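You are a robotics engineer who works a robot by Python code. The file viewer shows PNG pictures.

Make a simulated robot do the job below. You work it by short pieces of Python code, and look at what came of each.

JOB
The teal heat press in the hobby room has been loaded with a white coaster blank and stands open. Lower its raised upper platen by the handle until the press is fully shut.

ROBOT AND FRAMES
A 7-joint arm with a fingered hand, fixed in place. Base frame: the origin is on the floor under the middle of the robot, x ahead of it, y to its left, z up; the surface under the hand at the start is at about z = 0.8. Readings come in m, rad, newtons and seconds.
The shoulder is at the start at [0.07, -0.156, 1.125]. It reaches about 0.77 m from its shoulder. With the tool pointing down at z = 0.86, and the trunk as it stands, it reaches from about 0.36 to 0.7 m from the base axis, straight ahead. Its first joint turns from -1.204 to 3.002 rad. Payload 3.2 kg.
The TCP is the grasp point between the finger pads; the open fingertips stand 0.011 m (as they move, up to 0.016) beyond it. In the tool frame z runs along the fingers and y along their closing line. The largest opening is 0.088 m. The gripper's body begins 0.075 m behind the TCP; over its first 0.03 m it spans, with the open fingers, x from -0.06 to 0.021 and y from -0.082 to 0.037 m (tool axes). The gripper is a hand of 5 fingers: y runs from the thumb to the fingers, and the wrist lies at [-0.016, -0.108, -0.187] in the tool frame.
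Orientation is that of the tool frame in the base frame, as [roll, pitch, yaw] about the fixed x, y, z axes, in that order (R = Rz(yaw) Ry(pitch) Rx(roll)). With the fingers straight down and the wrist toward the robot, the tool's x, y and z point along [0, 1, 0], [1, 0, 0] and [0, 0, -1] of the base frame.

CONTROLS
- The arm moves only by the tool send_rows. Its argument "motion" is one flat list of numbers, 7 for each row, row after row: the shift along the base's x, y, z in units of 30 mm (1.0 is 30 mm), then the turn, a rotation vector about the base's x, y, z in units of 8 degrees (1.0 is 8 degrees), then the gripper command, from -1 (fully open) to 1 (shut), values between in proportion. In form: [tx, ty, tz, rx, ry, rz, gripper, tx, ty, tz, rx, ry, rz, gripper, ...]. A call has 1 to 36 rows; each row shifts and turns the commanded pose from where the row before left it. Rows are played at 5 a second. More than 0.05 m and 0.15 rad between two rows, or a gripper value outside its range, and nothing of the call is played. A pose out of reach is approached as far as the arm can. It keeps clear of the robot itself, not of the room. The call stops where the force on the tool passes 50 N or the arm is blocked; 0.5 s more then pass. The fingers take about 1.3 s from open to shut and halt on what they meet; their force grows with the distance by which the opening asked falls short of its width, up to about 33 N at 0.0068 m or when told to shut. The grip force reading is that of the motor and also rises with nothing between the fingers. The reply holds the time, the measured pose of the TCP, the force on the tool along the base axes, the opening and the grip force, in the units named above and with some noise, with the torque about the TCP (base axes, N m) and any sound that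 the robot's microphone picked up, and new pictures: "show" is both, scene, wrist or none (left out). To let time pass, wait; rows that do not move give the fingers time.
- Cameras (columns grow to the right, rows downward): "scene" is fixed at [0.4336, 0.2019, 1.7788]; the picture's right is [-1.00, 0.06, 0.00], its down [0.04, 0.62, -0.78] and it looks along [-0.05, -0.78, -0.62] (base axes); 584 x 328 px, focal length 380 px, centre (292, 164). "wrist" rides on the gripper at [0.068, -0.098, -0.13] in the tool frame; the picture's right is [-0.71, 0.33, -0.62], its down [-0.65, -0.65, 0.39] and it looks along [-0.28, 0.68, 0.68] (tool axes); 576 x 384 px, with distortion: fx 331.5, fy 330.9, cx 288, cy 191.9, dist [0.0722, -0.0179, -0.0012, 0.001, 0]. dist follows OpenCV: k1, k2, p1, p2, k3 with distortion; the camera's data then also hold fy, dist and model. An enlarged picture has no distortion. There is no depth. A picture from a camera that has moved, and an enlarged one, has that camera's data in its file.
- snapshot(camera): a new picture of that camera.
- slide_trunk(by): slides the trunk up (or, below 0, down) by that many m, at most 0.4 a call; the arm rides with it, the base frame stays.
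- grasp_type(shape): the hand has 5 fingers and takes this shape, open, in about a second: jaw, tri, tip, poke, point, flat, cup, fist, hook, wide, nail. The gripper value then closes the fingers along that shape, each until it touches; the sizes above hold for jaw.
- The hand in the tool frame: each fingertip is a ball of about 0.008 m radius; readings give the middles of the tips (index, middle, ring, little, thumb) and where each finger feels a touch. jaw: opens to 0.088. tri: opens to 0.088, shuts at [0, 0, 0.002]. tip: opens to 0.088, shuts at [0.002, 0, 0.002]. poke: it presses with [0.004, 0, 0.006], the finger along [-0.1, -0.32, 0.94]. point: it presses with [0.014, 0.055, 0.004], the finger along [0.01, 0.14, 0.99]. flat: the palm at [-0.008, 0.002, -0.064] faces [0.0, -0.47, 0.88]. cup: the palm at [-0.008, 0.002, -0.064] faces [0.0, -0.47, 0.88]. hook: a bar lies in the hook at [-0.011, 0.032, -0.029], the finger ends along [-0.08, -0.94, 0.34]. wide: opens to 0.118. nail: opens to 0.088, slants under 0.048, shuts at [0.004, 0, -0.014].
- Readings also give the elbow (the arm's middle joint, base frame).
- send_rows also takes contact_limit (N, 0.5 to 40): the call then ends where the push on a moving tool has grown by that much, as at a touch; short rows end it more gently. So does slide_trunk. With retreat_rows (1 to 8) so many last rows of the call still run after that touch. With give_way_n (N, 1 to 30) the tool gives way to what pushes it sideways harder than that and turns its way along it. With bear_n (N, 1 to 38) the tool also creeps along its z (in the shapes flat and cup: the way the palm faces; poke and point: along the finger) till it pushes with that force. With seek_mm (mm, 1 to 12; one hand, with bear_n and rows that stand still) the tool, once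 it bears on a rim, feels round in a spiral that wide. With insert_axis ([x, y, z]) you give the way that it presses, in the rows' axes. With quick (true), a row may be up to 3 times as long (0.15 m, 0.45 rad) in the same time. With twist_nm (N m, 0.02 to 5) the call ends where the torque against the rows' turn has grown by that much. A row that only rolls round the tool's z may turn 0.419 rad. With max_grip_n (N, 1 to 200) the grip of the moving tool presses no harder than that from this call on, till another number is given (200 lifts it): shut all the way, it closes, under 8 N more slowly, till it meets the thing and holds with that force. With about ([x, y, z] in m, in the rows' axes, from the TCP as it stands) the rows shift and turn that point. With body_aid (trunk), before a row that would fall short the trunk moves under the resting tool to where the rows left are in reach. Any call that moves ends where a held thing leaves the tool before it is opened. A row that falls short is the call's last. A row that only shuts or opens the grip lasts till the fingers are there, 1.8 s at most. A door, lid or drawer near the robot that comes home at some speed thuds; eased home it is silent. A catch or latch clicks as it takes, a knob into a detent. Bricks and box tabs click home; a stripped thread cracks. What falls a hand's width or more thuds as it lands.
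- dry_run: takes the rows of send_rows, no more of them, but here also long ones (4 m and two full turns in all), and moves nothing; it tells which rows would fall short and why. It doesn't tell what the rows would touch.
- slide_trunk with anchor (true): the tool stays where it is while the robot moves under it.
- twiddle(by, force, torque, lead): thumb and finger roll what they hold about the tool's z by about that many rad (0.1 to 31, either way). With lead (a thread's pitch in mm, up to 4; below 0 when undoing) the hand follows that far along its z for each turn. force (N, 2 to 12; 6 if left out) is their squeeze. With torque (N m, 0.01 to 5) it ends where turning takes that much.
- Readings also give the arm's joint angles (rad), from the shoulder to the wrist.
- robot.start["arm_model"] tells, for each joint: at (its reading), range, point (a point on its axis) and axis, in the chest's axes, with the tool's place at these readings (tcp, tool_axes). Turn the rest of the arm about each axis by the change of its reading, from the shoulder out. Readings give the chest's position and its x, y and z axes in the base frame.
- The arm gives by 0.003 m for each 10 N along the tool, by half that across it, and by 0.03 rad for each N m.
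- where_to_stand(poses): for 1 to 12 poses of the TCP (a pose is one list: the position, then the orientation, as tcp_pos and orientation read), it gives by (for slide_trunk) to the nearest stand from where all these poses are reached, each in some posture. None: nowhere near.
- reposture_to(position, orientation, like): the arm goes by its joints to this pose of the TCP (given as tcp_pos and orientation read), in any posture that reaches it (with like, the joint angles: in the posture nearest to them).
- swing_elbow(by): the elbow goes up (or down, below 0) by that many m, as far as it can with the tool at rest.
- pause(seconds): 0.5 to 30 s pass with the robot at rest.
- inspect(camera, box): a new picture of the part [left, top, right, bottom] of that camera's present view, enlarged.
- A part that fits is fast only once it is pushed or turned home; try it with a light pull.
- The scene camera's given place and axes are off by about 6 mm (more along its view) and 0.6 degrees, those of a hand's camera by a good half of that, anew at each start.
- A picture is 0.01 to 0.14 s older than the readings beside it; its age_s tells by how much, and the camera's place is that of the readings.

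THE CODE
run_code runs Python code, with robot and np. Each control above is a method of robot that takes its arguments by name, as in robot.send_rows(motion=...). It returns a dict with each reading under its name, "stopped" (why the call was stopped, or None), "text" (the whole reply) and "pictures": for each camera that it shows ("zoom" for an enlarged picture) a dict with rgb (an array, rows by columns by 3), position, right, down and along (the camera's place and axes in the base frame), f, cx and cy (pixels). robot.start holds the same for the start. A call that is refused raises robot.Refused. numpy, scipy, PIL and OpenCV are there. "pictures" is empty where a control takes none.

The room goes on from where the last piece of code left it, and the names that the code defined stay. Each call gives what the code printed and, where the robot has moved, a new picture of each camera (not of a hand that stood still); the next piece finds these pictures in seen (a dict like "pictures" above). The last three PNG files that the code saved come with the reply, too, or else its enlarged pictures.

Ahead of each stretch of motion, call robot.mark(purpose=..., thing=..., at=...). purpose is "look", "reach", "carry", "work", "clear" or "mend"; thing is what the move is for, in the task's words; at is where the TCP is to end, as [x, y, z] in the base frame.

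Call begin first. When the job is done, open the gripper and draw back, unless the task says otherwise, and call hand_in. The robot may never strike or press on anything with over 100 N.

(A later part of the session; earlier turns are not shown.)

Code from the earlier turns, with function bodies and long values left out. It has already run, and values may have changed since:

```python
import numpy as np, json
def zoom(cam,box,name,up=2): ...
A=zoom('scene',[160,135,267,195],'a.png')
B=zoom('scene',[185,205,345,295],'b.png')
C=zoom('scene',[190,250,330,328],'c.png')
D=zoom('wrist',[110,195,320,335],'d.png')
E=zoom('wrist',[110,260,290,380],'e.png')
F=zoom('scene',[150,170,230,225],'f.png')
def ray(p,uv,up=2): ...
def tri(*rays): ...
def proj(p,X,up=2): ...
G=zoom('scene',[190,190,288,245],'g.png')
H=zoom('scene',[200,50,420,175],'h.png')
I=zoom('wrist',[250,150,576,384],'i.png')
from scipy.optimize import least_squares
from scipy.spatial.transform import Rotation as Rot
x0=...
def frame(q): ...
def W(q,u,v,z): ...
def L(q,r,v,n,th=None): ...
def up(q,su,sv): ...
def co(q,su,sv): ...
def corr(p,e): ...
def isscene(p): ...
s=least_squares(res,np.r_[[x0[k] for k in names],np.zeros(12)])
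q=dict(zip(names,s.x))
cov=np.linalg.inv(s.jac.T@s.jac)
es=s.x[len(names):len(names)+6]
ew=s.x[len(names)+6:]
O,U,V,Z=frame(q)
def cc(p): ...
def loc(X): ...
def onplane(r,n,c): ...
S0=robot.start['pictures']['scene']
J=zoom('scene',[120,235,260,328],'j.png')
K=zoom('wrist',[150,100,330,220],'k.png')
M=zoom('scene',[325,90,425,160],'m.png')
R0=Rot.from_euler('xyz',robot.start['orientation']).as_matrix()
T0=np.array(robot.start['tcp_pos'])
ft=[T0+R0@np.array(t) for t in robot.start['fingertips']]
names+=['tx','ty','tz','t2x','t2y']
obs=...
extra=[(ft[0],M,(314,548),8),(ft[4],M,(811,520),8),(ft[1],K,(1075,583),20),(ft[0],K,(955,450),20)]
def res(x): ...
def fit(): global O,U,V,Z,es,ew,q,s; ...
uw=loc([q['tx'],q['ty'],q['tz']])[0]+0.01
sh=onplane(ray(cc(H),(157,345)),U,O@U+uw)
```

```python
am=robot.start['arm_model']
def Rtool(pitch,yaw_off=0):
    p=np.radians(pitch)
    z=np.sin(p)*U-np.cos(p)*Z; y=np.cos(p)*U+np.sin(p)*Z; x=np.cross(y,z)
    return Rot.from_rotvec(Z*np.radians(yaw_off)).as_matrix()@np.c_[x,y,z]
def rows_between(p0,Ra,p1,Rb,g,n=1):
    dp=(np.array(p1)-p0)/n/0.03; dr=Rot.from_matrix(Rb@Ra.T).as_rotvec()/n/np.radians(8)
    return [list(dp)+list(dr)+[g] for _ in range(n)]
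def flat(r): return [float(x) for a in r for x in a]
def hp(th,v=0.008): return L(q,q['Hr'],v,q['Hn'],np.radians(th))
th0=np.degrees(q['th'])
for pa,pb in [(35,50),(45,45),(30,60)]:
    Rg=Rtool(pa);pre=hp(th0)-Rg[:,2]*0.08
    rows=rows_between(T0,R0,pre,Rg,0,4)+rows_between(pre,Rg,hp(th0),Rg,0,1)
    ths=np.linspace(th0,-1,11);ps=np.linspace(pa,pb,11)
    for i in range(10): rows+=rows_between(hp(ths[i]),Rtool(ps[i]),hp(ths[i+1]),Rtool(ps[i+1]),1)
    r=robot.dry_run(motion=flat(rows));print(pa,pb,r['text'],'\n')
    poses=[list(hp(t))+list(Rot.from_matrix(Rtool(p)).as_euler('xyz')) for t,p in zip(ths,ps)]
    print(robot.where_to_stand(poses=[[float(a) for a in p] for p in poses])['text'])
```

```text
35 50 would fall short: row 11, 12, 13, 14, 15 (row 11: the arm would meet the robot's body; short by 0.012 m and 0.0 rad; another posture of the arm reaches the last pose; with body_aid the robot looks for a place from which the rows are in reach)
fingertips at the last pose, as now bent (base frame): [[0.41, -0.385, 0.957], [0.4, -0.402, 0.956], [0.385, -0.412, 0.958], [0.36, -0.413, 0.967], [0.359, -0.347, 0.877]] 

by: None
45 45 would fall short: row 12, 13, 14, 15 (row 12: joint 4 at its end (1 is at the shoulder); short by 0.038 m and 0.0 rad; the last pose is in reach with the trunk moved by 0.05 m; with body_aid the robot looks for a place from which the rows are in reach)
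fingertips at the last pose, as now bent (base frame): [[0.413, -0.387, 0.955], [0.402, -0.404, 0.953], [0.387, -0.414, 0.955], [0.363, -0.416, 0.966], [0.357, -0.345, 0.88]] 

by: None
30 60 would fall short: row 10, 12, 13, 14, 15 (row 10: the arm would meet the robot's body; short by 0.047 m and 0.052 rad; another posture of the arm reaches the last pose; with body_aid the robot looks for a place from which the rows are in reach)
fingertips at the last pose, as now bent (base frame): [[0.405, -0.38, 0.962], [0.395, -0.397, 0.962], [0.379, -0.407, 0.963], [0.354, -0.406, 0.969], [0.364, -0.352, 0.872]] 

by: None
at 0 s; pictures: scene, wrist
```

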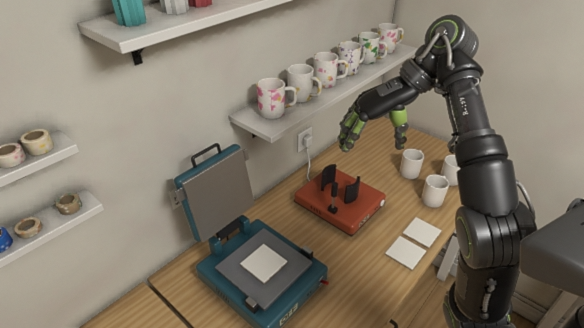

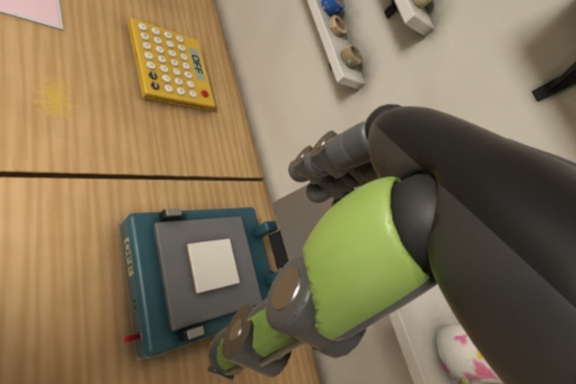

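```python
qa=np.array(am['at']);rng=np.array(am['range']);pt=np.array(am['point']);ax=np.array(am['axis']);ax/=np.linalg.norm(ax,axis=1)[:,None]
Cp=np.array(robot.start['chest position']);Cr=np.array(robot.start['chest axes']).T
def fk(j,dz=0):
    R=np.eye(3);t=np.zeros(3);ps=[]
    for i in range(7):
        ps.append(R@pt[i]+t)
        Ri=Rot.from_rotvec(ax[i]*(j[i]-qa[i])).as_matrix()
        t=R@(pt[i]-Ri@pt[i])+t;R=R@Ri
    off=Cp+[0,0,dz]
    return Cr@(R@np.array(am['tcp'])+t)+off,Cr@R@np.array(am['tool_axes']).T,np.array([Cr@p+off for p in ps])
p,R,ps=fk(qa);print(p,np.round(R,3),np.round(ps,3))
print('upper',np.linalg.norm(ps[3]-ps[1]),'fore',np.linalg.norm(ps[5]-ps[3]),'w5-6',np.linalg.norm(ps[6]-ps[5]),R.T@(ps[5]-p),R.T@(ps[6]-p))
for j4 in [0.035,1,2,2.3,2.513]:
    j=qa.copy();j[3]=j4;ps=fk(j)[2];print(j4,np.linalg.norm(ps[5]-ps[1]))
print(np.round(fk(np.zeros(7))[2],3),np.round(fk(np.zeros(7))[1],2),fk(np.zeros(7))[0])
shp=fk(qa)[2][1]
for dz in (0,.09):
  print('dz',dz)
  for th in [100,90,80,70,60,50,40,30,20,10,0]:
    print(th,[round(float(np.linalg.norm(hp(th)+Rtool(pp)@np.array([-0.016,-0.108,-0.187])-shp-[0,0,dz])),3) for pp in (0,10,20,30,40,50,60,70,90)])
```

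```text
[ 0.25420411 -0.35557957  1.3763665 ] [[ 0.001  1.     0.   ]
 [ 1.    -0.001  0.   ]
 [ 0.     0.    -1.   ]] [[ 0.07  -0.091  1.124]
 [ 0.07  -0.156  1.124]
 [ 0.087 -0.143  1.196]
 [ 0.124 -0.14   1.368]
 [ 0.136 -0.203  1.445]
 [ 0.146 -0.372  1.563]
 [ 0.179 -0.372  1.519]]
upper 0.2500868617648511 fore 0.3037800856087921 w5-6 0.05498029260027436 [-0.01620757 -0.10779042 -0.18677962] [-0.01623063 -0.07469037 -0.14287942]
0.035 0.5518705361770916
1 0.5111765752436019
2 0.34805653097533684
2.3 0.2808250790353466
2.513 0.22969968867490703
[[ 0.07  -0.091  1.124]
 [ 0.07  -0.156  1.124]
 [ 0.07  -0.156  1.05 ]
 [ 0.042 -0.156  0.876]
 [ 0.07  -0.156  0.779]
 [ 0.07  -0.156  0.573]
 [ 0.07  -0.156  0.518]] [[ 0.   0.8 -0.6]
 [ 1.  -0.   0. ]
 [-0.  -0.6 -0.8]] [ 0.04416698 -0.14018712  0.35926194]
dz 0
100 [0.65, 0.613, 0.579, 0.548, 0.523, 0.505, 0.495, 0.495, 0.521]
90 [0.608, 0.571, 0.536, 0.505, 0.478, 0.459, 0.449, 0.447, 0.473]
80 [0.563, 0.526, 0.491, 0.459, 0.432, 0.412, 0.4, 0.399, 0.425]
70 [0.516, 0.479, 0.443, 0.411, 0.384, 0.363, 0.352, 0.352, 0.38]
60 [0.468, 0.431, 0.395, 0.363, 0.336, 0.316, 0.306, 0.307, 0.34]
50 [0.42, 0.383, 0.347, 0.316, 0.289, 0.272, 0.265, 0.269, 0.309]
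40 [0.374, 0.337, 0.302, 0.272, 0.248, 0.234, 0.231, 0.241, 0.29]
30 [0.332, 0.296, 0.263, 0.235, 0.215, 0.207, 0.212, 0.229, 0.287]
20 [0.298, 0.264, 0.233, 0.21, 0.198, 0.198, 0.211, 0.235, 0.301]
10 [0.276, 0.244, 0.219, 0.203, 0.199, 0.208, 0.229, 0.258, 0.328]
0 [0.27, 0.242, 0.223, 0.215, 0.219, 0.236, 0.261, 0.293, 0.365]
dz 0.09
100 [0.62, 0.585, 0.553, 0.526, 0.506, 0.494, 0.491, 0.498, 0.536]
90 [0.576, 0.54, 0.508, 0.48, 0.459, 0.446, 0.443, 0.449, 0.488]
80 [0.528, 0.493, 0.46, 0.432, 0.411, 0.398, 0.395, 0.402, 0.442]
70 [0.48, 0.444, 0.412, 0.384, 0.363, 0.351, 0.349, 0.358, 0.402]
60 [0.432, 0.396, 0.364, 0.337, 0.317, 0.308, 0.308, 0.32, 0.369]
50 [0.386, 0.351, 0.319, 0.294, 0.277, 0.271, 0.276, 0.292, 0.348]
40 [0.344, 0.31, 0.281, 0.259, 0.246, 0.246, 0.257, 0.278, 0.341]
30 [0.31, 0.278, 0.252, 0.235, 0.229, 0.236, 0.254, 0.281, 0.349]
20 [0.288, 0.259, 0.238, 0.228, 0.231, 0.245, 0.269, 0.299, 0.371]
10 [0.28, 0.257, 0.242, 0.24, 0.249, 0.269, 0.297, 0.33, 0.404]
0 [0.289, 0.271, 0.263, 0.267, 0.282, 0.305, 0.336, 0.37, 0.444]
at 0 s; pictures: none, as the robot has not moved
```

```python
def ik(p,R,j0,dz=0,psi=None):
    def f(j):
        pp,RR,ps=fk(j,dz)
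        r=list((pp-p)*100)+list(Rot.from_matrix(RR@R.T).as_rotvec()*20)+list((j-j0)*0.01)
        if psi is not None: r.append(np.angle(np.exp(1j*(swivel(ps)-psi)))*5)
        return r
    o=least_squares(f,np.clip(j0,rng[:,0]+1e-3,rng[:,1]-1e-3),bounds=(rng[:,0],rng[:,1]))
    return o.x,np.linalg.norm(o.fun[:6])+(abs(o.fun[-1]) if psi is not None else 0)
def swivel(ps):
    a=ps[5]-ps[1];a/=np.linalg.norm(a)
    r=np.cross(a,Z);r/=np.linalg.norm(r);d=np.cross(a,r)
    e=ps[3]-ps[1];return np.arctan2(e@r,e@d)   # 0 down, 90 right, 180 up
print('start swivel',np.degrees(swivel(fk(qa)[2])))
ths=np.linspace(100,0,6);pit=np.linspace(40,60,6)
for psi in (30,60,90,120,150,180):
    print('psi',psi)
    j=np.array([-1.,.8,0,1,0,0,0]) if psi<0 else None
    best=None
    for seed in [qa,np.array([1,.5,-.5,1,0,0,0]),np.array([1.5,.8,-1.2,1,1,0,0]),np.array([1.5,.8,-1.2,1,-1.5,0,0]),np.array([2.5,.3,-1.5,1,-2,1,2])]:
        jj,e=ik(hp(100),Rtool(40),seed,.085,np.radians(psi))
        sc=e*100+np.linalg.norm(jj-qa)
        if best is None or sc<best[0]:best=(sc,jj)
    j=best[1]
    for t,pp in zip(ths,pit):
        j,e=ik(hp(t),Rtool(pp),j,.085,np.radians(psi));print(' ',t,np.round(j,2),round(e,2),np.round(fk(j,.085)[2][3],2))
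```

```text
start swivel -152.8591222028424
psi 30
  100.0 [ 1.04  0.43 -2.57  1.09  2.86 -0.77 -0.06] 4.86 [ 0.27 -0.27  1.12]
  80.0 [ 0.67  0.27 -2.57  1.72  2.86 -0.98  0.02] 4.46 [ 0.23 -0.24  1.04]
  60.0 [ 0.22  0.17 -2.57  2.18  2.86 -0.97  0.19] 3.9 [ 0.15 -0.21  0.98]
  40.0 [-0.47  0.37 -2.57  2.46  2.8  -0.88  0.8 ] 1.24 [-0.01 -0.26  1.  ]
  20.0 [-0.53 -0.29 -2.57  2.41  2.86 -0.22  0.35] 4.71 [-0.03 -0.1   0.99]
  0.0 [-0.53 -0.4  -2.55  2.1   2.86  0.23  0.28] 5.63 [-0.03 -0.07  1.  ]
psi 60
  100.0 [ 1.14  1.14  2.47  1.04 -2.79 -0.76  0.76] 0.0 [ 0.19 -0.37  1.18]
  80.0 [ 0.75  1.54  2.57  1.67 -2.8  -0.98  1.22] 3.03 [ 0.1  -0.4   1.21]
  60.0 [ 2.35  1.95  1.02  2.15 -2.86 -1.09  1.11] 3.58 [ 0.03 -0.4   1.15]
  40.0 [ 2.5   2.57  0.9   2.44 -2.86 -0.88  0.66] 6.88 [-0.03 -0.31  1.04]
  20.0 [ 2.2   2.57  0.92  2.47 -2.86 -0.75  0.81] 10.09 [-0.08 -0.31  1.08]
  0.0 [ 2.19  2.57  0.69  2.15 -2.86 -0.24  0.68] 14.53 [-0.08 -0.31  1.08]
psi 90
  100.0 [ 1.86  1.24  1.36  1.04 -2.56 -0.65  1.08] 0.0 [ 0.17 -0.38  1.23]
  80.0 [ 0.67  1.64  2.57  1.71 -2.81 -0.92  1.34] 0.08 [ 0.09 -0.41  1.23]
  60.0 [ 1.11  1.88  2.03  2.16 -2.86 -1.08  1.55] 2.3 [ 0.03 -0.4   1.24]
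  40.0 [ 0.32  2.13  2.53  2.44 -2.86 -1.35  2.08] 6.89 [ 0.05 -0.38  1.33]
  20.0 [ 0.1   2.1   2.57  2.51 -2.86 -1.49  2.23] 11.0 [ 0.08 -0.38  1.32]
  0.0 [-0.06  2.    2.57  2.47 -2.86 -1.48  2.29] 16.03 [ 0.1  -0.39  1.3 ]
psi 120
  100.0 [ 2.4   1.05  0.42  1.04 -2.38 -0.51  1.42] 0.0 [ 0.18 -0.37  1.29]
  80.0 [ 2.97  0.95 -0.18  1.66 -2.67 -0.78  1.93] 2.45 [ 0.12 -0.36  1.34]
  60.0 [ 2.97  0.56 -0.44  2.13 -2.86 -1.07  2.59] 5.2 [ 0.13 -0.3   1.41]
  40.0 [ 2.97  0.68 -0.4   2.42 -2.86 -1.44  2.56] 4.91 [ 0.13 -0.32  1.39]
  20.0 [ 2.34  0.64 -0.17  2.4  -2.86 -1.89  2.92] 5.66 [ 0.23 -0.31  1.33]
  0.0 [ 1.8   0.64  0.08  2.1  -2.86 -2.01  3.  ] 6.25 [ 0.27 -0.3   1.23]
psi 150
  100.0 [ 2.47  0.78 -0.08  1.04 -2.26 -0.33  1.81] 0.0 [ 0.2  -0.33  1.33]
  80.0 [ 2.95  0.68 -0.39  1.71 -2.72 -0.63  2.3 ] 0.0 [ 0.13 -0.32  1.39]
  60.0 [ 2.97  0.41 -0.51  2.16 -2.86 -0.95  2.72] 2.08 [ 0.13 -0.27  1.42]
  40.0 [ 2.88  0.48 -0.44  2.44 -2.86 -1.38  2.78] 2.55 [ 0.15 -0.28  1.41]
  20.0 [ 2.32  0.55 -0.22  2.4  -2.86 -1.86  3.  ] 2.84 [ 0.24 -0.29  1.33]
  0.0 [ 1.8   0.61  0.05  2.1  -2.86 -2.01  3.  ] 3.7 [ 0.28 -0.3   1.23]
psi 180
  100.0 [ 2.38  0.51 -0.47  1.04 -2.47 -0.16  2.5 ] 0.0 [ 0.23 -0.29  1.34]
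  80.0 [ 2.73  0.3  -0.58  1.71 -2.86 -0.51  2.91] 0.12 [ 0.18 -0.25  1.41]
  60.0 [ 2.87  0.19 -0.56  2.17 -2.86 -0.87  2.96] 0.56 [ 0.16 -0.22  1.43]
  40.0 [ 2.77  0.28 -0.47  2.44 -2.86 -1.34  3.  ] 1.05 [ 0.18 -0.24  1.42]
  20.0 [ 2.33  0.51 -0.25  2.41 -2.86 -1.83  3.  ] 2.51 [ 0.24 -0.28  1.34]
  0.0 [ 1.79  0.59  0.02  2.1  -2.86 -2.01  3.  ] 4.05 [ 0.28 -0.29  1.23]
at 0 s; pictures: none, as the robot has not moved
```

```python
def margin(j): return np.min(np.minimum(j-rng[:,0],rng[:,1]-j))
for psi in (30,45,60,75,90,120,150):
    print('psi',psi)
    best=None
    for seed in [np.array([1,.5,-.5,1,0,0,0]),np.array([1.5,.8,-1.2,1,1,0.5,-1]),np.array([1.5,.8,0,1,0.5,0.5,-1]),np.array([1.5,1.2,1,1,0.5,0.5,-2])]:
        jj,e=ik(hp(40),Rtool(52),seed,.085,np.radians(psi))
        sc=e*100-margin(jj)
        if best is None or sc<best[0]:best=(sc,jj)
    out={}
    for seq in ([3,2,1,0],[4,5]):
        j=best[1]
        for i in seq:
            j,e=ik(hp(ths[i]),Rtool(pit[i]),j,.085,np.radians(psi));out[i]=(j,e)
    for i in range(6): print(' ',ths[i],np.round(out[i][0],2),round(out[i][1],2),np.round(fk(out[i][0],.085)[2][3],2))
```

```text
psi 30
  100.0 [ 1.16  1.06  2.57  0.96  0.32  0.78 -2.49] 2.79 [ 0.2  -0.37  1.18]
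  80.0 [ 2.97  1.88  0.51  1.78  0.24  0.92 -2.14] 4.82 [ 0.08 -0.4   1.14]
  60.0 [ 2.97  2.39  0.57  2.19 -0.08  1.07 -2.37] 1.45 [ 0.06 -0.34  1.04]
  40.0 [ 2.6   2.57  0.52  2.44 -0.45  1.03 -2.1 ] 1.54 [-0.01 -0.3   1.02]
  20.0 [ 2.32  2.57  0.27  2.4  -1.03  1.05 -1.57] 2.33 [-0.06 -0.3   1.05]
  0.0 [ 2.4   2.57 -0.01  2.08 -1.42  1.15 -1.18] 2.52 [-0.05 -0.29  1.04]
psi 45
  100.0 [ 1.12  1.09  2.57  1.    0.32  0.77 -2.45] 1.21 [ 0.2  -0.37  1.17]
  80.0 [ 2.97  1.83  0.48  1.76  0.25  0.93 -2.1 ] 3.31 [ 0.09 -0.4   1.16]
  60.0 [ 2.95  2.33  0.55  2.18 -0.07  1.11 -2.31] 0.0 [ 0.06 -0.35  1.05]
  40.0 [ 2.57  2.57  0.54  2.45 -0.45  1.   -2.08] 0.0 [-0.02 -0.3   1.03]
  20.0 [ 2.3   2.57  0.3   2.41 -1.03  1.03 -1.55] 0.77 [-0.06 -0.3   1.05]
  0.0 [ 2.38  2.57  0.01  2.08 -1.43  1.13 -1.16] 0.96 [-0.05 -0.29  1.04]
psi 60
  100.0 [ 1.14  1.14  2.47  1.04  0.35  0.76 -2.38] 0.0 [ 0.19 -0.37  1.18]
  80.0 [ 2.97  1.77  0.44  1.74  0.26  0.94 -2.04] 1.81 [ 0.09 -0.4   1.17]
  60.0 [ 2.72  2.12  0.66  2.18 -0.02  1.12 -2.08] 0.0 [ 0.04 -0.38  1.09]
  40.0 [ 2.39  2.35  0.62  2.45 -0.43  1.1  -1.84] 0.0 [-0.02 -0.34  1.07]
  20.0 [ 2.23  2.44  0.32  2.41 -0.99  1.11 -1.47] 0.0 [-0.06 -0.32  1.07]
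  0.0 [ 2.37  2.47 -0.02  2.08 -1.38  1.2  -1.14] 0.0 [-0.05 -0.31  1.05]
psi 75
  100.0 [ 1.44  1.22  1.98  1.04  0.47  0.71 -2.22] 0.0 [ 0.18 -0.38  1.21]
  80.0 [ 2.97  1.69  0.39  1.72  0.28  0.95 -1.98] 0.34 [ 0.09 -0.4   1.19]
  60.0 [ 2.32  1.94  0.93  2.18  0.04  1.11 -1.84] 0.0 [ 0.03 -0.4   1.15]
  40.0 [ 2.12  2.15  0.79  2.45 -0.38  1.19 -1.62] 0.0 [-0.02 -0.38  1.13]
  20.0 [ 2.11  2.2   0.37  2.41 -0.9   1.29 -1.33] 0.0 [-0.03 -0.36  1.12]
  0.0 [ 2.4   2.23 -0.14  2.08 -1.23  1.4  -1.08] 0.0 [-0.01 -0.35  1.08]
psi 90
  100.0 [ 1.86  1.24  1.36  1.04  0.58  0.65 -2.06] 0.0 [ 0.17 -0.38  1.23]
  80.0 [ 0.67  1.64  2.57  1.71  0.33  0.92 -1.8 ] 0.08 [ 0.09 -0.41  1.23]
  60.0 [ 1.58  1.86  1.55  2.18  0.09  1.1  -1.61] 0.0 [ 0.03 -0.4   1.21]
  40.0 [ 1.68  2.    1.15  2.45 -0.32  1.26 -1.4 ] 0.0 [-0.01 -0.39  1.19]
  20.0 [ 1.88  1.96  0.52  2.41 -0.79  1.46 -1.18] 0.0 [-0.   -0.39  1.16]
  0.0 [ 2.51  1.99 -0.34  2.08 -1.07  1.58 -1.  ] 0.0 [ 0.03 -0.38  1.1 ]
psi 120
  100.0 [ 2.4   1.05  0.42  1.04  0.77  0.51 -1.73] 0.0 [ 0.18 -0.37  1.29]
  80.0 [ 0.56  1.77  2.57  1.76  0.31  0.83 -1.63] 3.18 [ 0.07 -0.4   1.25]
  60.0 [ 0.41  2.11  2.48  2.18  0.17  1.05 -1.13] 0.0 [ 0.05 -0.38  1.32]
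  40.0 [ 0.45  2.06  2.2   2.45 -0.15  1.37 -0.95] 0.0 [ 0.04 -0.39  1.3 ]
  20.0 [-0.    1.81  2.27  2.41 -0.5   1.72 -0.83] 0.0 [ 0.09 -0.4   1.25]
  0.0 [ 1.03  1.37  0.98  2.08 -0.7   1.9  -0.74] 0.0 [ 0.12 -0.4   1.16]
psi 150
  100.0 [-0.75  2.57  2.57  1.   -0.94  0.19  0.99] 6.53 [ 0.22 -0.3   1.34]
  80.0 [-0.17  2.57  2.57  1.76  0.03  0.53 -0.37] 3.69 [ 0.13 -0.3   1.4 ]
  60.0 [ 0.05  2.5   2.57  2.19  0.16  0.94 -0.64] 0.88 [ 0.08 -0.32  1.4 ]
  40.0 [-0.1   2.45  2.57  2.45  0.04  1.39 -0.5 ] 0.06 [ 0.11 -0.33  1.39]
  20.0 [-0.4   2.07  2.57  2.43 -0.34  1.76 -0.57] 1.88 [ 0.13 -0.38  1.3 ]
  0.0 [ 1.7   1.08  0.19  2.09 -0.36  2.01 -0.45] 1.25 [ 0.19 -0.37  1.2 ]
at 0 s; pictures: none, as the robot has not moved
```

```python
def plan(pa,pb,dz=0,n=20,anchor=True,shape=1.):
    off=np.array([0,0,-dz])
    Rg=Rtool(pa);pre=hp(th0)-Rg[:,2]*0.08+off
    rows=[]
    if anchor: rows+=rows_between(T0,R0,T0+off,R0,0,2);st=T0+off
    else: st=T0
    rows+=rows_between(st,R0,pre,Rg,0,10)+rows_between(pre,Rg,hp(th0)+off,Rg,0,2)
    ths=np.linspace(th0,-2,n+1);ps=pa+(pb-pa)*np.linspace(0,1,n+1)**shape
    for i in range(n): rows+=rows_between(hp(ths[i]),Rtool(ps[i]),hp(ths[i+1]),Rtool(ps[i+1]),1)
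    return rows
for pa,pb in [(35,35),(35,50),(45,45),(40,60),(35,65),(50,50),(30,25)]:
    r=robot.dry_run(motion=flat(plan(pa,pb,.085)));print(pa,pb,r['text'].split('fingertips')[0])
print(r.keys())
```

```text
35 35 would fall short: row 28, 29, 32, 34 (row 28: joint 1, 4, 5 at its end (1 is at the shoulder); short by 0.007 m and 0.0 rad; another posture of the arm reaches the last pose; with body_aid the robot looks for a place from which the rows are in reach)

35 50 would fall short: row 27, 30, 32, 34 (row 27: joint 4, 5, 7 at its end (1 is at the shoulder); short by 0.013 m and 0.017 rad; another posture of the arm reaches the last pose; with body_aid the robot looks for a place from which the rows are in reach)

45 45 every row is in reach

40 60 every row is in reach

35 65 would fall short: row 24, 25, 26, 27, 28, 29, 30, 31, 32, 33, 34 (row 24: the arm would meet the robot's body; short by 0.009 m and 0.017 rad; another posture of the arm reaches the last pose; with body_aid the robot looks for a place from which the rows are in reach)

50 50 would fall short: row 3, 27, 28 (row 3: the arm would meet the robot's body; short by 0.009 m and 0.017 rad; another posture of the arm reaches the last pose; with body_aid the robot looks for a place from which the rows are in reach)

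30 25 would fall short: row 27, 29, 30, 31, 32, 33, 34 (row 27: the arm would meet the robot's body; short by 0.023 m and 0.0 rad; another posture of the arm reaches the last pose; with body_aid the robot looks for a place from which the rows are in reach)

dict_keys(['stopped', 'text', 'would fall short', 'fingertips at the last pose, as now bent (base frame)', 'pictures'])
at 0 s; pictures: scene, wrist
```

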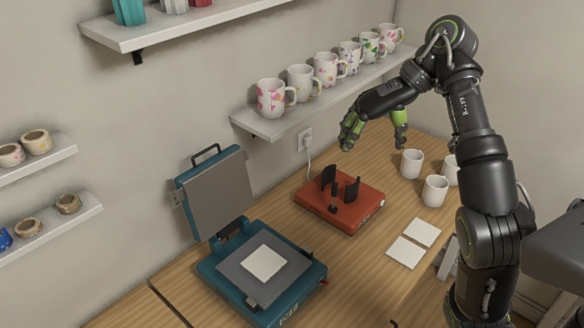

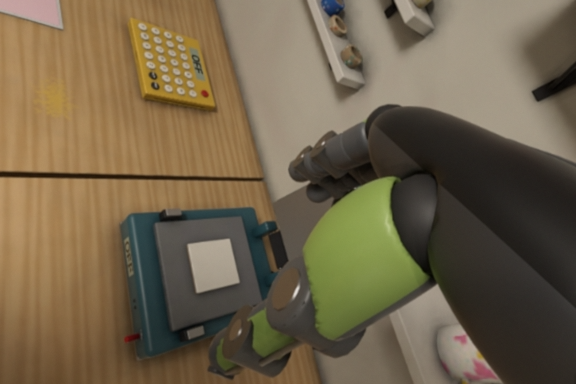

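```python
DZ=0.085
def track(j,poses,dz=DZ,k=0.3):
    # local IK with a mild pull from the limits, as a controller would do
    out=[]
    for p,R in poses:
        j0=j.copy()
        def f(jj):
            pp,RR,ps=fk(jj,dz)
            m=np.minimum(jj-rng[:,0],rng[:,1]-jj)
            return np.r_[(pp-p)*300,Rot.from_matrix(RR@R.T).as_rotvec()*60,(jj-j0)*.3,k*np.maximum(0,.4-m)]
        o=least_squares(f,np.clip(j,rng[:,0]+1e-4,rng[:,1]-1e-4),bounds=(rng[:,0],rng[:,1]));j=o.x
        out.append((j,np.linalg.norm(o.fun[:3])/300))
    return out
pa,pb=40,58
Rg=Rtool(pa);pre=hp(th0)-Rg[:,2]*0.09
tl=np.linspace(th0,0,21)
poses=[(pre+Rg[:,2]*d,Rg) for d in (0,.03,.06)]+[(hp(t),Rtool(p)) for t,p in zip(tl,np.linspace(pa,pb,21))]
cands={}
for psi in (70,100,125,150,180):
    j,e=ik(pre,Rg,np.array([2.4,1.,.2,1.5,.5,.5,-1.5]),DZ,np.radians(psi));cands[psi]=j
    out=track(j,poses);print('psi',psi,round(e,2),'max step',np.round(np.max(np.abs(np.diff([o[0] for o in out],axis=0)),axis=0),2))
    for i in (0,3,7,11,15,19,23):print('  ',np.round(out[i][0],2),round(out[i][1],4),np.round(fk(out[i][0],DZ)[2][3],2))
```

```text
psi 70 0.0 max step [0.05 0.12 0.06 0.2  0.1  0.09 0.11]
   [ 1.43  1.36  2.15  1.36  0.52  0.97 -2.3 ] 0.0 [ 0.15 -0.39  1.21]
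   [ 1.36  1.2   2.1   1.03  0.44  0.72 -2.26] 0.0 [ 0.18 -0.38  1.2 ]
   [ 1.23  1.6   2.04  1.71  0.33  0.93 -1.86] 0.0 [ 0.09 -0.41  1.22]
   [ 1.19  1.87  1.9   2.17  0.14  1.09 -1.52] 0.0 [ 0.03 -0.4   1.24]
   [ 1.09  1.96  1.68  2.45 -0.21  1.3  -1.21] 0.0 [ 0.01 -0.4   1.24]
   [ 0.9   1.77  1.43  2.43 -0.58  1.61 -0.98] 0.0 [ 0.05 -0.41  1.22]
   [ 0.75  1.42  1.3   2.1  -0.73  1.84 -0.78] 0.0 [ 0.11 -0.4   1.16]
psi 100 0.0 max step [0.15 0.14 0.13 0.2  0.15 0.12 0.11]
   [ 2.76  1.26  0.5   1.36  0.74  0.81 -2.01] 0.0 [ 0.13 -0.39  1.28]
   [ 2.34  1.09  0.54  1.03  0.74  0.53 -1.79] 0.0 [ 0.18 -0.37  1.28]
   [ 2.62  1.62  0.69  1.71  0.32  0.94 -1.91] 0.0 [ 0.09 -0.41  1.2 ]
   [ 2.51  2.    0.8   2.17  0.04  1.12 -1.95] 0.0 [ 0.04 -0.39  1.13]
   [ 2.29  2.25  0.69  2.45 -0.36  1.15 -1.77] 0.0 [-0.02 -0.36  1.1 ]
   [ 2.1   2.21  0.39  2.43 -0.86  1.27 -1.36] 0.0 [-0.04 -0.36  1.12]
   [ 2.37  2.21 -0.12  2.11 -1.18  1.39 -1.1 ] 0.0 [-0.01 -0.35  1.08]
psi 125 0.0 max step [0.18 0.27 0.21 0.2  0.16 0.13 0.39]
   [ 2.93  0.94 -0.01  1.36  0.92  0.61 -1.73] 0.0 [ 0.13 -0.36  1.35]
   [ 2.46  0.92  0.16  1.03  0.84  0.42 -1.56] 0.0 [ 0.19 -0.35  1.31]
   [ 2.97  0.71 -0.37  1.71  0.44  0.63 -0.9 ] 0.0 [ 0.13 -0.33  1.38]
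   [ 2.93  0.28 -0.56  2.17  0.23  0.86 -0.26] 0.0 [ 0.14 -0.24  1.43]
   [ 2.69  0.12 -0.52  2.45  0.27  1.26  0.06] 0.0 [ 0.2  -0.2   1.42]
   [ 2.25  0.25 -0.33  2.43  0.39  1.74  0.17] 0.0 [ 0.27 -0.23  1.34]
   [ 1.71  0.17 -0.18  2.11  0.63  1.9   0.36] 0.0 [ 0.32 -0.2   1.22]
psi 150 0.0 max step [0.17 0.15 0.09 0.2  0.19 0.13 0.23]
   [ 2.86  0.62 -0.31  1.36  1.03  0.38 -1.41] 0.0 [ 0.15 -0.31  1.39]
   [ 2.46  0.73 -0.15  1.03  0.89  0.3  -1.26] 0.0 [ 0.21 -0.33  1.33]
   [ 2.97  0.7  -0.38  1.71  0.44  0.63 -0.9 ] 0.0 [ 0.13 -0.33  1.38]
   [ 2.93  0.28 -0.56  2.17  0.23  0.86 -0.26] 0.0 [ 0.14 -0.24  1.43]
   [ 2.69  0.12 -0.52  2.45  0.27  1.26  0.06] 0.0 [ 0.2  -0.2   1.42]
   [ 2.25  0.25 -0.33  2.43  0.39  1.74  0.17] 0.0 [ 0.27 -0.23  1.34]
   [ 1.71  0.17 -0.18  2.11  0.63  1.9   0.36] 0.0 [ 0.32 -0.2   1.22]
psi 180 0.0 max step [0.16 0.08 0.05 0.2  0.14 0.12 0.1 ]
   [ 2.69  0.32 -0.59  1.36  0.8   0.15 -0.77] 0.0 [ 0.19 -0.25  1.41]
   [ 2.38  0.53 -0.44  1.03  0.73  0.17 -0.74] 0.0 [ 0.23 -0.29  1.34]
   [ 2.84  0.47 -0.49  1.71  0.37  0.54 -0.54] 0.0 [ 0.16 -0.28  1.41]
   [ 2.87  0.19 -0.59  2.17  0.22  0.84 -0.14] 0.0 [ 0.16 -0.22  1.44]
   [ 2.66  0.06 -0.53  2.45  0.28  1.25  0.12] 0.0 [ 0.21 -0.18  1.42]
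   [ 2.23  0.19 -0.34  2.43  0.43  1.72  0.22] 0.0 [ 0.28 -0.21  1.34]
   [ 1.7   0.11 -0.2   2.11  0.68  1.87  0.4 ] 0.0 [ 0.32 -0.19  1.21]
at 0 s; pictures: none, as the robot has not moved
```

```python
corners=np.array([[x,y,z] for x in(-.061,.024) for y in(-.062,.062) for z in(-.119,.011)]+[[.068,-.098,-.13]])
def showpath(ja,jb,dz=DZ):
    pa_,_,_=fk(ja,dz);pb_,_,_=fk(jb,dz)
    for t in np.linspace(0,1,9):
        p,R,ps=fk(ja+(jb-ja)*t,dz)
        dev=np.linalg.norm(np.cross(p-pa_,(pb_-pa_)/np.linalg.norm(pb_-pa_)))
        c=np.array([loc(p+R@k) for k in corners])
        print('  ',round(t,2),loc(p),'dev',round(dev,3),'z',np.round([R[:,2]@U,R[:,2]@V,R[2,2]],2),'umax',c[:,0].max(),'zmax',c[:,2].max(),'elbow',loc(ps[3]))
janch=track(qa,[(T0,R0)],DZ,k=0)[0][0];print(janch)
for psi in (100,125,150,180):
    print(psi,np.round(cands[psi],2));showpath(qa,cands[psi])
print('anchored');showpath(janch,cands[150]);print();showpath(janch,cands[100])
```

```text
[ 2.85258469 -0.36506075 -1.65246276  1.62917016 -2.19954732  1.81849395
  1.77201209]
100 [ 2.8   1.23  0.43  1.36  0.76  0.79 -1.99]
   0.0 [-0.2362 -0.0718  1.4614] dev 0.0 z [ 0.  0. -1.] umax -0.1492 zmax 1.5914 elbow [-0.4799 -0.0097  1.4527]
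   0.12 [-0.1433 -0.0056  1.4432] dev 0.056 z [ 0.31  0.3  -0.9 ] umax -0.0747 zmax 1.5877 elbow [-0.4417 -0.0335  1.4492]
   0.25 [-0.0776  0.0554  1.4602] dev 0.124 z [ 0.52  0.69 -0.5 ] umax -0.0027 zmax 1.5951 elbow [-0.4071 -0.057   1.4384]
   0.38 [-0.0217  0.0697  1.5005] dev 0.173 z [0.66 0.74 0.08] umax 0.0506 zmax 1.5881 elbow [-0.377  -0.0798  1.4218]
   0.5 [0.0403 0.0279 1.5191] dev 0.19 z [0.82 0.37 0.43] umax 0.0939 zmax 1.5991 elbow [-0.3519 -0.1019  1.4006]
   0.62 [ 0.1031 -0.0344  1.4789] dev 0.176 z [ 0.94 -0.1   0.31] umax 0.1354 zmax 1.5472 elbow [-0.332  -0.1233  1.376 ]
   0.75 [ 0.1465 -0.0666  1.3891] dev 0.132 z [ 0.93 -0.34 -0.13] umax 0.1725 zmax 1.4661 elbow [-0.3176 -0.1442  1.3488]
   0.88 [ 0.1573 -0.0457  1.2993] dev 0.067 z [ 0.79 -0.26 -0.55] umax 0.2063 zmax 1.4193 elbow [-0.3087 -0.1646  1.3194]
   1.0 [0.1404 0.008  1.2605] dev 0.0 z [ 0.64 -0.   -0.77] umax 0.195 zmax 1.3915 elbow [-0.3053 -0.1844  1.2881]
125 [ 2.93  0.94 -0.01  1.36  0.92  0.61 -1.73]
   0.0 [-0.2362 -0.0718  1.4614] dev 0.0 z [ 0.  0. -1.] umax -0.1492 zmax 1.5914 elbow [-0.4799 -0.0097  1.4527]
   0.12 [-0.1484 -0.0145  1.4633] dev 0.06 z [ 0.37  0.28 -0.88] umax -0.0778 zmax 1.6089 elbow [-0.4517 -0.031   1.4514]
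   0.25 [-0.0835  0.0325  1.4986] dev 0.132 z [ 0.63  0.62 -0.48] umax -0.0149 zmax 1.6317 elbow [-0.4255 -0.052   1.4455]
   0.38 [-0.029   0.0328  1.5486] dev 0.191 z [0.76 0.64 0.07] umax 0.0355 zmax 1.6361 elbow [-0.4017 -0.0724  1.4356]
   0.5 [ 0.0293 -0.018   1.5693] dev 0.221 z [0.87 0.3  0.4 ] umax 0.0748 zmax 1.6509 elbow [-0.3804 -0.092   1.4224]
   0.62 [ 0.0905 -0.0829  1.5273] dev 0.22 z [ 0.94 -0.14  0.3 ] umax 0.1219 zmax 1.5983 elbow [-0.362  -0.1107  1.4064]
   0.75 [ 0.1382 -0.1111  1.43  ] dev 0.18 z [ 0.93 -0.35 -0.11] umax 0.1642 zmax 1.5073 elbow [-0.3465 -0.1285  1.3881]
   0.88 [ 0.1559 -0.076   1.3234] dev 0.101 z [ 0.8  -0.27 -0.53] umax 0.2039 zmax 1.4424 elbow [-0.3339 -0.1455  1.3678]
   1.0 [0.1404 0.008  1.2605] dev 0.0 z [ 0.64 -0.   -0.77] umax 0.195 zmax 1.3915 elbow [-0.3241 -0.1617  1.3457]
150 [ 2.87  0.65 -0.29  1.36  1.02  0.4  -1.44]
   0.0 [-0.2362 -0.0718  1.4614] dev 0.0 z [ 0.  0. -1.] umax -0.1492 zmax 1.5914 elbow [-0.4799 -0.0097  1.4527]
   0.12 [-0.1498 -0.0135  1.4749] dev 0.069 z [ 0.41  0.25 -0.88] umax -0.0775 zmax 1.6209 elbow [-0.4574 -0.0238  1.4516]
   0.25 [-0.0858  0.0326  1.5193] dev 0.148 z [ 0.68  0.55 -0.49] umax -0.0228 zmax 1.6531 elbow [-0.436  -0.0376  1.4479]
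   0.38 [-0.0331  0.033   1.5734] dev 0.21 z [0.82 0.57 0.02] umax 0.0259 zmax 1.6605 elbow [-0.416  -0.0512  1.4419]
   0.5 [ 0.0226 -0.015   1.5963] dev 0.242 z [0.91 0.28 0.32] umax 0.0636 zmax 1.6801 elbow [-0.3976 -0.0646  1.434 ]
   0.62 [ 0.0822 -0.0775  1.557 ] dev 0.239 z [ 0.96 -0.11  0.24] umax 0.1097 zmax 1.6316 elbow [-0.3809 -0.0776  1.4243]
   0.75 [ 0.1312 -0.1074  1.4598] dev 0.196 z [ 0.94 -0.31 -0.12] umax 0.1577 zmax 1.5409 elbow [-0.3659 -0.0905  1.4133]
   0.88 [ 0.1526 -0.0764  1.3443] dev 0.111 z [ 0.82 -0.25 -0.52] umax 0.1996 zmax 1.4633 elbow [-0.3527 -0.1031  1.4011]
   1.0 [0.1404 0.008  1.2605] dev 0.0 z [ 0.64 -0.   -0.77] umax 0.195 zmax 1.3915 elbow [-0.3413 -0.1156  1.3879]
180 [ 2.7   0.32 -0.59  1.36  0.81  0.15 -0.78]
   0.0 [-0.2362 -0.0718  1.4614] dev 0.0 z [ 0.  0. -1.] umax -0.1492 zmax 1.5914 elbow [-0.4799 -0.0097  1.4527]
   0.12 [-0.1503 -0.0146  1.4788] dev 0.071 z [ 0.4   0.18 -0.9 ] umax -0.0734 zmax 1.6239 elbow [-0.4614 -0.0137  1.4508]
   0.25 [-0.0842  0.0341  1.5194] dev 0.149 z [ 0.69  0.42 -0.59] umax -0.0309 zmax 1.6599 elbow [-0.4436 -0.0176  1.4474]
   0.38 [-0.0301  0.048   1.5663] dev 0.211 z [ 0.85  0.49 -0.2 ] umax 0.0223 zmax 1.6751 elbow [-0.4266 -0.0214  1.4429]
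   0.5 [0.0233 0.0215 1.5895] dev 0.243 z [0.94 0.32 0.08] umax 0.0626 zmax 1.6755 elbow [-0.4103 -0.0253  1.4373]
   0.62 [ 0.0784 -0.0252  1.563 ] dev 0.238 z [1.   0.05 0.08] umax 0.0961 zmax 1.6425 elbow [-0.3951 -0.0292  1.4307]
   0.75 [ 0.1252 -0.0582  1.4818] dev 0.193 z [ 0.98 -0.16 -0.16] umax 0.1502 zmax 1.5714 elbow [-0.3807 -0.0332  1.4235]
   0.88 [ 0.1487 -0.0494  1.3683] dev 0.11 z [ 0.85 -0.17 -0.5 ] umax 0.1928 zmax 1.4866 elbow [-0.3675 -0.0374  1.4155]
   1.0 [0.1404 0.008  1.2605] dev 0.0 z [ 0.64 -0.   -0.77] umax 0.195 zmax 1.3915 elbow [-0.3552 -0.0419  1.4071]
anchored
   0.0 [-0.2352 -0.072   1.375 ] dev 0.0 z [-0.  0. -1.] umax -0.1481 zmax 1.5051 elbow [-0.5033  0.0321  1.4418]
   0.12 [-0.1383 -0.0195  1.3899] dev 0.054 z [ 0.41  0.18 -0.89] umax -0.0614 zmax 1.5352 elbow [-0.4773  0.0141  1.4463]
   0.25 [-0.0612  0.0243  1.429 ] dev 0.121 z [ 0.73  0.38 -0.57] umax -0.011 zmax 1.5682 elbow [-0.4524 -0.0045  1.4469]
   0.38 [-2.0000e-04  3.2700e-02  1.4762e+00] dev 0.177 z [ 0.9   0.4  -0.17] umax 0.0447 zmax 1.5818 elbow [-0.4289 -0.0235  1.444 ]
   0.5 [5.2500e-02 6.0000e-04 1.5003e+00] dev 0.205 z [0.98 0.17 0.09] umax 0.0791 zmax 1.5867 elbow [-0.4072 -0.0425  1.4379]
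   0.62 [ 0.0987 -0.0484  1.4762] dev 0.197 z [ 0.99 -0.14  0.05] umax 0.1136 zmax 1.557 elbow [-0.3875 -0.0613  1.4288]
   0.75 [ 0.1328 -0.0763  1.4055] dev 0.155 z [ 0.92 -0.31 -0.23] umax 0.1669 zmax 1.5058 elbow [-0.3699 -0.0798  1.4173]
   0.88 [ 0.147  -0.0567  1.3193] dev 0.084 z [ 0.79 -0.25 -0.56] umax 0.1961 zmax 1.4453 elbow [-0.3545 -0.098   1.4036]
   1.0 [0.1404 0.008  1.2605] dev 0.0 z [ 0.64 -0.   -0.77] umax 0.195 zmax 1.3915 elbow [-0.3413 -0.1156  1.3879]

   0.0 [-0.2352 -0.072   1.375 ] dev 0.0 z [-0.  0. -1.] umax -0.1481 zmax 1.5051 elbow [-0.5033  0.0321  1.4418]
   0.12 [-0.137  -0.0048  1.354 ] dev 0.047 z [ 0.31  0.23 -0.92] umax -0.0628 zmax 1.4971 elbow [-0.4612  0.0049  1.4465]
   0.25 [-0.0633  0.0648  1.3608] dev 0.107 z [ 0.57  0.55 -0.61] umax 0.0026 zmax 1.5026 elbow [-0.4223 -0.0237  1.4417]
   0.38 [-0.0038  0.1004  1.3936] dev 0.152 z [ 0.75  0.64 -0.15] umax 0.0607 zmax 1.4976 elbow [-0.388  -0.0525  1.429 ]
   0.5 [0.0527 0.0849 1.4209] dev 0.163 z [0.9  0.39 0.18] umax 0.0991 zmax 1.5068 elbow [-0.3591 -0.0809  1.4096]
   0.62 [0.1043 0.0371 1.4087] dev 0.138 z [ 0.99 -0.01  0.14] umax 0.1248 zmax 1.4872 elbow [-0.3361 -0.1086  1.385 ]
   0.75 [ 0.139  -0.0036  1.3544] dev 0.089 z [ 0.95 -0.26 -0.18] umax 0.1685 zmax 1.4465 elbow [-0.3194 -0.1352  1.3561]
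   0.88 [ 0.1492 -0.0106  1.2908] dev 0.036 z [ 0.8  -0.23 -0.55] umax 0.1978 zmax 1.415 elbow [-0.309  -0.1607  1.3236]
   1.0 [0.1404 0.008  1.2605] dev 0.0 z [ 0.64 -0.   -0.77] umax 0.195 zmax 1.3915 elbow [-0.3053 -0.1844  1.2881]
at 0 s; pictures: none, as the robot has not moved
```

```python
np.set_printoptions(suppress=True,linewidth=160)
for pa,back in [(38,.10),(32,.10)]:
  Rg=Rtool(pa);pre=hp(th0)-Rg[:,2]*back
  for dz,js in ((0,qa),(DZ,janch)):
    for psi in (85,100):
        j,e=ik(pre,Rg,cands[100],dz,np.radians(psi));print(pa,dz,psi,np.round(j,2),round(e,2))
        if pa==38: showpath(js,j,dz)
```

```text
38 0 85 [ 2.49  1.14  1.04  1.09  0.92  0.96 -2.4 ] 0.0
   0.0 [-0.2362 -0.0718  1.3764] dev 0.0 z [ 0.  0. -1.] umax -0.1492 zmax 1.5064 elbow [-0.4799 -0.0097  1.3677]
   0.12 [-0.1442  0.032   1.3541] dev 0.083 z [ 0.3   0.31 -0.9 ] umax -0.0818 zmax 1.4989 elbow [-0.4361 -0.0234  1.3613]
   0.25 [-0.0972  0.13    1.3765] dev 0.175 z [ 0.43  0.78 -0.45] umax -0.0143 zmax 1.5071 elbow [-0.3973 -0.0368  1.3478]
   0.38 [-0.0616  0.1643  1.4392] dev 0.228 z [0.48 0.84 0.25] umax 0.017 zmax 1.5252 elbow [-0.3645 -0.0506  1.3295]
   0.5 [-0.0038  0.1188  1.4851] dev 0.224 z [0.67 0.36 0.65] umax 0.0576 zmax 1.5556 elbow [-0.338  -0.0656  1.3085]
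   0.62 [0.0703 0.0385 1.4611] dev 0.174 z [ 0.87 -0.21  0.45] umax 0.1125 zmax 1.5226 elbow [-0.3178 -0.0827  1.286 ]
   0.75 [ 0.1276 -0.0138  1.3766] dev 0.101 z [ 0.89 -0.44 -0.12] umax 0.1524 zmax 1.4544 elbow [-0.3035 -0.1027  1.2629]
   0.88 [ 0.1473 -0.0144  1.2939] dev 0.034 z [ 0.75 -0.3  -0.59] umax 0.199 zmax 1.4162 elbow [-0.2952 -0.126   1.2393]
   1.0 [0.1367 0.008  1.2704] dev 0.0 z [ 0.62 -0.   -0.79] umax 0.1924 zmax 1.4023 elbow [-0.2934 -0.1524  1.2151]
38 0 100 [ 2.73  1.04  0.61  1.09  1.1   0.86 -2.32] 0.0
   0.0 [-0.2362 -0.0718  1.3764] dev 0.0 z [ 0.  0. -1.] umax -0.1492 zmax 1.5064 elbow [-0.4799 -0.0097  1.3677]
   0.12 [-0.1474  0.0167  1.3729] dev 0.072 z [ 0.36  0.31 -0.88] umax -0.0852 zmax 1.519 elbow [-0.4441 -0.0274  1.3641]
   0.25 [-0.0966  0.0952  1.4142] dev 0.157 z [ 0.54  0.75 -0.39] umax -0.0179 zmax 1.5397 elbow [-0.4116 -0.0445  1.3548]
   0.38 [-0.0586  0.1095  1.4855] dev 0.214 z [0.59 0.75 0.3 ] umax 0.0131 zmax 1.5706 elbow [-0.3832 -0.0612  1.3414]
   0.5 [-0.0045  0.0496  1.529 ] dev 0.226 z [0.7  0.25 0.67] umax 0.0475 zmax 1.5984 elbow [-0.3592 -0.078   1.3251]
   0.62 [ 0.0653 -0.0344  1.4967] dev 0.199 z [ 0.84 -0.3   0.45] umax 0.1093 zmax 1.558 elbow [-0.3397 -0.0951  1.3066]
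   0.75 [ 0.1237 -0.0766  1.4013] dev 0.143 z [ 0.86 -0.5  -0.11] umax 0.1489 zmax 1.4776 elbow [-0.3246 -0.113   1.2866]
   0.88 [ 0.1475 -0.0522  1.3057] dev 0.07 z [ 0.74 -0.33 -0.58] umax 0.199 zmax 1.4277 elbow [-0.3137 -0.1322  1.2652]
   1.0 [0.1367 0.008  1.2704] dev 0.0 z [ 0.62 -0.   -0.79] umax 0.1924 zmax 1.4023 elbow [-0.3073 -0.1527  1.2424]
38 0.085 85 [ 2.4   1.34  1.03  1.34  0.72  0.92 -2.2 ] 0.0
   0.0 [-0.2352 -0.072   1.375 ] dev 0.0 z [-0.  0. -1.] umax -0.1481 zmax 1.5051 elbow [-0.5033  0.0321  1.4418]
   0.12 [-0.135   0.0227  1.3271] dev 0.073 z [ 0.24  0.23 -0.94] umax -0.0638 zmax 1.4677 elbow [-0.4494  0.0125  1.4417]
   0.25 [-0.0736  0.1258  1.3081] dev 0.16 z [ 0.42  0.62 -0.66] umax 0.0006 zmax 1.4521 elbow [-0.4008 -0.0087  1.4298]
   0.38 [-0.027   0.1925  1.3302] dev 0.216 z [ 0.59  0.78 -0.18] umax 0.0482 zmax 1.4376 elbow [-0.3598 -0.0315  1.4094]
   0.5 [0.0277 0.1959 1.3622] dev 0.218 z [0.82 0.55 0.17] umax 0.0866 zmax 1.4474 elbow [-0.3275 -0.0564  1.3833]
   0.62 [0.0862 0.1488 1.3622] dev 0.17 z [0.99 0.11 0.13] umax 0.1113 zmax 1.4385 elbow [-0.3044 -0.0838  1.3538]
   0.75 [0.1273 0.0896 1.3237] dev 0.098 z [ 0.96 -0.18 -0.23] umax 0.1568 zmax 1.4186 elbow [-0.2908 -0.114   1.3225]
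   0.88 [0.1411 0.0453 1.2799] dev 0.038 z [ 0.78 -0.19 -0.6 ] umax 0.1912 zmax 1.4067 elbow [-0.2873 -0.147   1.2904]
   1.0 [0.1367 0.008  1.2704] dev 0.0 z [ 0.62  0.   -0.79] umax 0.1924 zmax 1.4023 elbow [-0.2946 -0.1819  1.2584]
38 0.085 100 [ 2.8   1.21  0.45  1.34  0.85  0.82 -2.06] 0.0
   0.0 [-0.2352 -0.072   1.375 ] dev 0.0 z [-0.  0. -1.] umax -0.1481 zmax 1.5051 elbow [-0.5033  0.0321  1.4418]
   0.12 [-0.1369 -0.0018  1.3574] dev 0.05 z [ 0.32  0.23 -0.92] umax -0.0636 zmax 1.5011 elbow [-0.4619  0.0053  1.4465]
   0.25 [-0.064   0.0695  1.3698] dev 0.113 z [ 0.58  0.56 -0.59] umax 0.0029 zmax 1.5101 elbow [-0.4237 -0.0226  1.4421]
   0.38 [-0.0057  0.1034  1.4089] dev 0.16 z [ 0.76  0.64 -0.1 ] umax 0.0588 zmax 1.5072 elbow [-0.3899 -0.0509  1.43  ]
   0.5 [0.0503 0.0828 1.4398] dev 0.171 z [0.9  0.36 0.23] umax 0.0954 zmax 1.5253 elbow [-0.3614 -0.0788  1.4115]
   0.62 [0.1023 0.0298 1.4268] dev 0.146 z [ 0.98 -0.07  0.18] umax 0.1251 zmax 1.5042 elbow [-0.3385 -0.106   1.388 ]
   0.75 [ 0.1374 -0.0124  1.368 ] dev 0.095 z [ 0.93 -0.31 -0.18] umax 0.1683 zmax 1.4598 elbow [-0.3216 -0.1324  1.3603]
   0.88 [ 0.147  -0.0162  1.3007] dev 0.04 z [ 0.78 -0.26 -0.57] umax 0.1974 zmax 1.4267 elbow [-0.3108 -0.1577  1.3291]
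   1.0 [0.1367 0.008  1.2704] dev 0.0 z [ 0.62 -0.   -0.79] umax 0.1924 zmax 1.4023 elbow [-0.3063 -0.1815  1.2948]
32 0 85 [ 2.39  0.99  1.14  0.81  1.09  1.   -2.59] 0.0
32 0 100 [ 2.55  0.93  0.77  0.81  1.32  0.91 -2.55] 0.0
32 0.085 85 [ 2.32  1.23  1.13  1.15  0.9   0.96 -2.36] 0.0
32 0.085 100 [ 2.63  1.13  0.63  1.15  1.07  0.85 -2.27] 0.0
at 0 s; pictures: none, as the robot has not moved
```

```python
pa=38
Rg=Rtool(pa);pre=hp(th0)-Rg[:,2]*0.10
robot.mark(purpose='reach',thing='handle of the heat press',at=[float(a) for a in pre])
r=robot.slide_trunk(by=0.088,anchor=True);print(r['text'])
jn=np.array(r['joint angles']);DZ=r['chest position'][2]-Cp[2]
print(DZ,fk(jn,DZ)[0])
for psi in (92,100):
    j,e=ik(pre,Rg,cands[100],DZ,np.radians(psi));print(psi,np.round(j,2),round(e,2));showpath(jn,j,DZ)
```

```text
clock: 2.0
tcp_pos: [0.2533, -0.3572, 1.3753]
orientation: [-3.141, -0.001, 1.569]
wrist_force: [0.4, 0.0, -0.9]
torque: [0.0, 0.01, 0.0]
finger_gap: 0.0881
gripper_force: 0.1
shape: jaw
fingertips: [[0.0086, 0.0505, -0.0012], [-0.0101, 0.0515, 0.0037], [-0.0276, 0.0509, -0.001], [-0.0463, 0.0465, -0.0202], [0.0003, -0.0526, 0.0022]]
joint angles: [2.848, -0.367, -1.66, 1.634, -2.197, 1.82, 1.768]
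elbow: [0.1378, -0.0952, 1.4447]
trunk travel left (down, up): [-0.838, 0.002]
chest position: [-0.0004, -0.0024, 1.2106]
chest axes: [[1.0, 0.0, 0.0002], [0.0, 1.0, 0.0014], [-0.0002, -0.0014, 1.0]]
0.0867 [ 0.25379393 -0.35643218  1.37616377]
92 [ 2.64  1.29  0.7   1.34  0.78  0.88 -2.13] 0.0
   0.0 [-0.2358 -0.0727  1.3762] dev 0.0 z [-0.  0. -1.] umax -0.1488 zmax 1.5062 elbow [-0.503   0.033   1.4432]
   0.12 [-0.1359  0.0067  1.3447] dev 0.056 z [ 0.29  0.23 -0.93] umax -0.0633 zmax 1.4871 elbow [-0.456   0.0084  1.4461]
   0.25 [-0.0663  0.0915  1.3426] dev 0.126 z [ 0.51  0.59 -0.62] umax 0.004 zmax 1.4848 elbow [-0.4129 -0.0176  1.4388]
   0.38 [-0.0114  0.1404  1.3734] dev 0.175 z [ 0.69  0.71 -0.14] umax 0.0582 zmax 1.4763 elbow [-0.3756 -0.0443  1.4231]
   0.5 [0.0445 0.1314 1.4046] dev 0.18 z [0.87 0.44 0.2 ] umax 0.096 zmax 1.4903 elbow [-0.3452 -0.0714  1.4012]
   0.62 [0.0986 0.0818 1.3979] dev 0.142 z [0.99 0.01 0.16] umax 0.1199 zmax 1.4751 elbow [-0.3221 -0.0989  1.3745]
   0.75 [0.1349 0.0327 1.3487] dev 0.08 z [ 0.95 -0.26 -0.2 ] umax 0.165 zmax 1.4416 elbow [-0.3066 -0.1269  1.3444]
   0.88 [0.145  0.0112 1.292 ] dev 0.023 z [ 0.78 -0.23 -0.58] umax 0.1952 zmax 1.4183 elbow [-0.2991 -0.1552  1.3115]
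   1.0 [0.1367 0.008  1.2704] dev 0.0 z [ 0.62 -0.   -0.79] umax 0.1924 zmax 1.4023 elbow [-0.2999 -0.1834  1.2764]
100 [ 2.8   1.21  0.44  1.34  0.84  0.82 -2.06] 0.0
   0.0 [-0.2358 -0.0727  1.3762] dev 0.0 z [-0.  0. -1.] umax -0.1488 zmax 1.5062 elbow [-0.503   0.033   1.4432]
   0.12 [-0.137  -0.0034  1.358 ] dev 0.048 z [ 0.32  0.23 -0.92] umax -0.0635 zmax 1.5016 elbow [-0.4616  0.0061  1.4479]
   0.25 [-0.0635  0.0674  1.3695] dev 0.111 z [ 0.58  0.56 -0.59] umax 0.0031 zmax 1.51 elbow [-0.4233 -0.0221  1.4436]
   0.38 [-0.0047  0.1015  1.4075] dev 0.158 z [ 0.76  0.64 -0.11] umax 0.0595 zmax 1.5066 elbow [-0.3895 -0.0506  1.4315]
   0.5 [0.0513 0.0816 1.4379] dev 0.169 z [0.91 0.35 0.22] umax 0.0961 zmax 1.5236 elbow [-0.361  -0.0787  1.413 ]
   0.62 [0.103  0.0293 1.4249] dev 0.144 z [ 0.98 -0.06  0.17] umax 0.1254 zmax 1.5025 elbow [-0.3382 -0.1062  1.3894]
   0.75 [ 0.1376 -0.0125  1.3667] dev 0.094 z [ 0.93 -0.31 -0.19] umax 0.1687 zmax 1.459 elbow [-0.3213 -0.1327  1.3616]
   0.88 [ 0.147  -0.0161  1.3001] dev 0.039 z [ 0.78 -0.26 -0.57] umax 0.1975 zmax 1.4262 elbow [-0.3106 -0.158   1.3302]
   1.0 [0.1367 0.008  1.2704] dev 0.0 z [ 0.62 -0.   -0.79] umax 0.1924 zmax 1.4023 elbow [-0.3062 -0.1819  1.2958]
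at 2 s; pictures: scene, wrist
```

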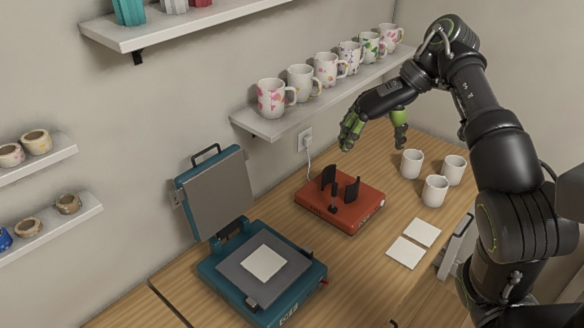

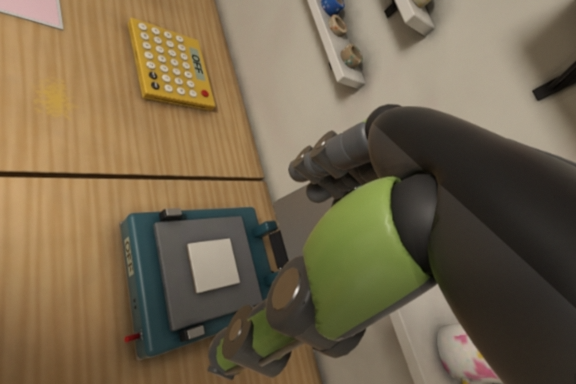

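```python
j,e=ik(pre,Rg,cands[100],DZ,np.radians(94));print(np.round(j,2))
r=robot.reposture_to(position=[float(a) for a in pre],orientation=[float(a) for a in Rot.from_matrix(Rg).as_euler('xyz')],like=[float(a) for a in j]);print(r['text'])
```

```text
[ 2.69  1.27  0.63  1.34  0.79  0.86 -2.11]
clock: 7.2
tcp_pos: [0.5758, -0.5621, 1.2702]
orientation: [2.48, 0.002, 0.79]
wrist_force: [0.3, 0.0, 0.1]
torque: [0.01, -0.01, 0.01]
finger_gap: 0.0882
gripper_force: 0.1
shape: jaw
fingertips: [[0.0086, 0.0505, -0.0012], [-0.0101, 0.0515, 0.0037], [-0.0276, 0.0509, -0.001], [-0.0446, 0.0475, -0.0195], [0.0003, -0.0526, 0.0022]]
joint angles: [2.733, 1.257, 0.565, 1.349, 0.799, 0.859, -2.091]
elbow: [0.1259, -0.3889, 1.2899]
trunk travel left (down, up): [-0.838, 0.002]
chest position: [-0.0003, -0.003, 1.2133]
chest axes: [[1.0, 0.0, -0.0003], [0.0, 1.0, 0.0021], [0.0003, -0.0021, 1.0]]
at 7 s; pictures: scene, wrist
```

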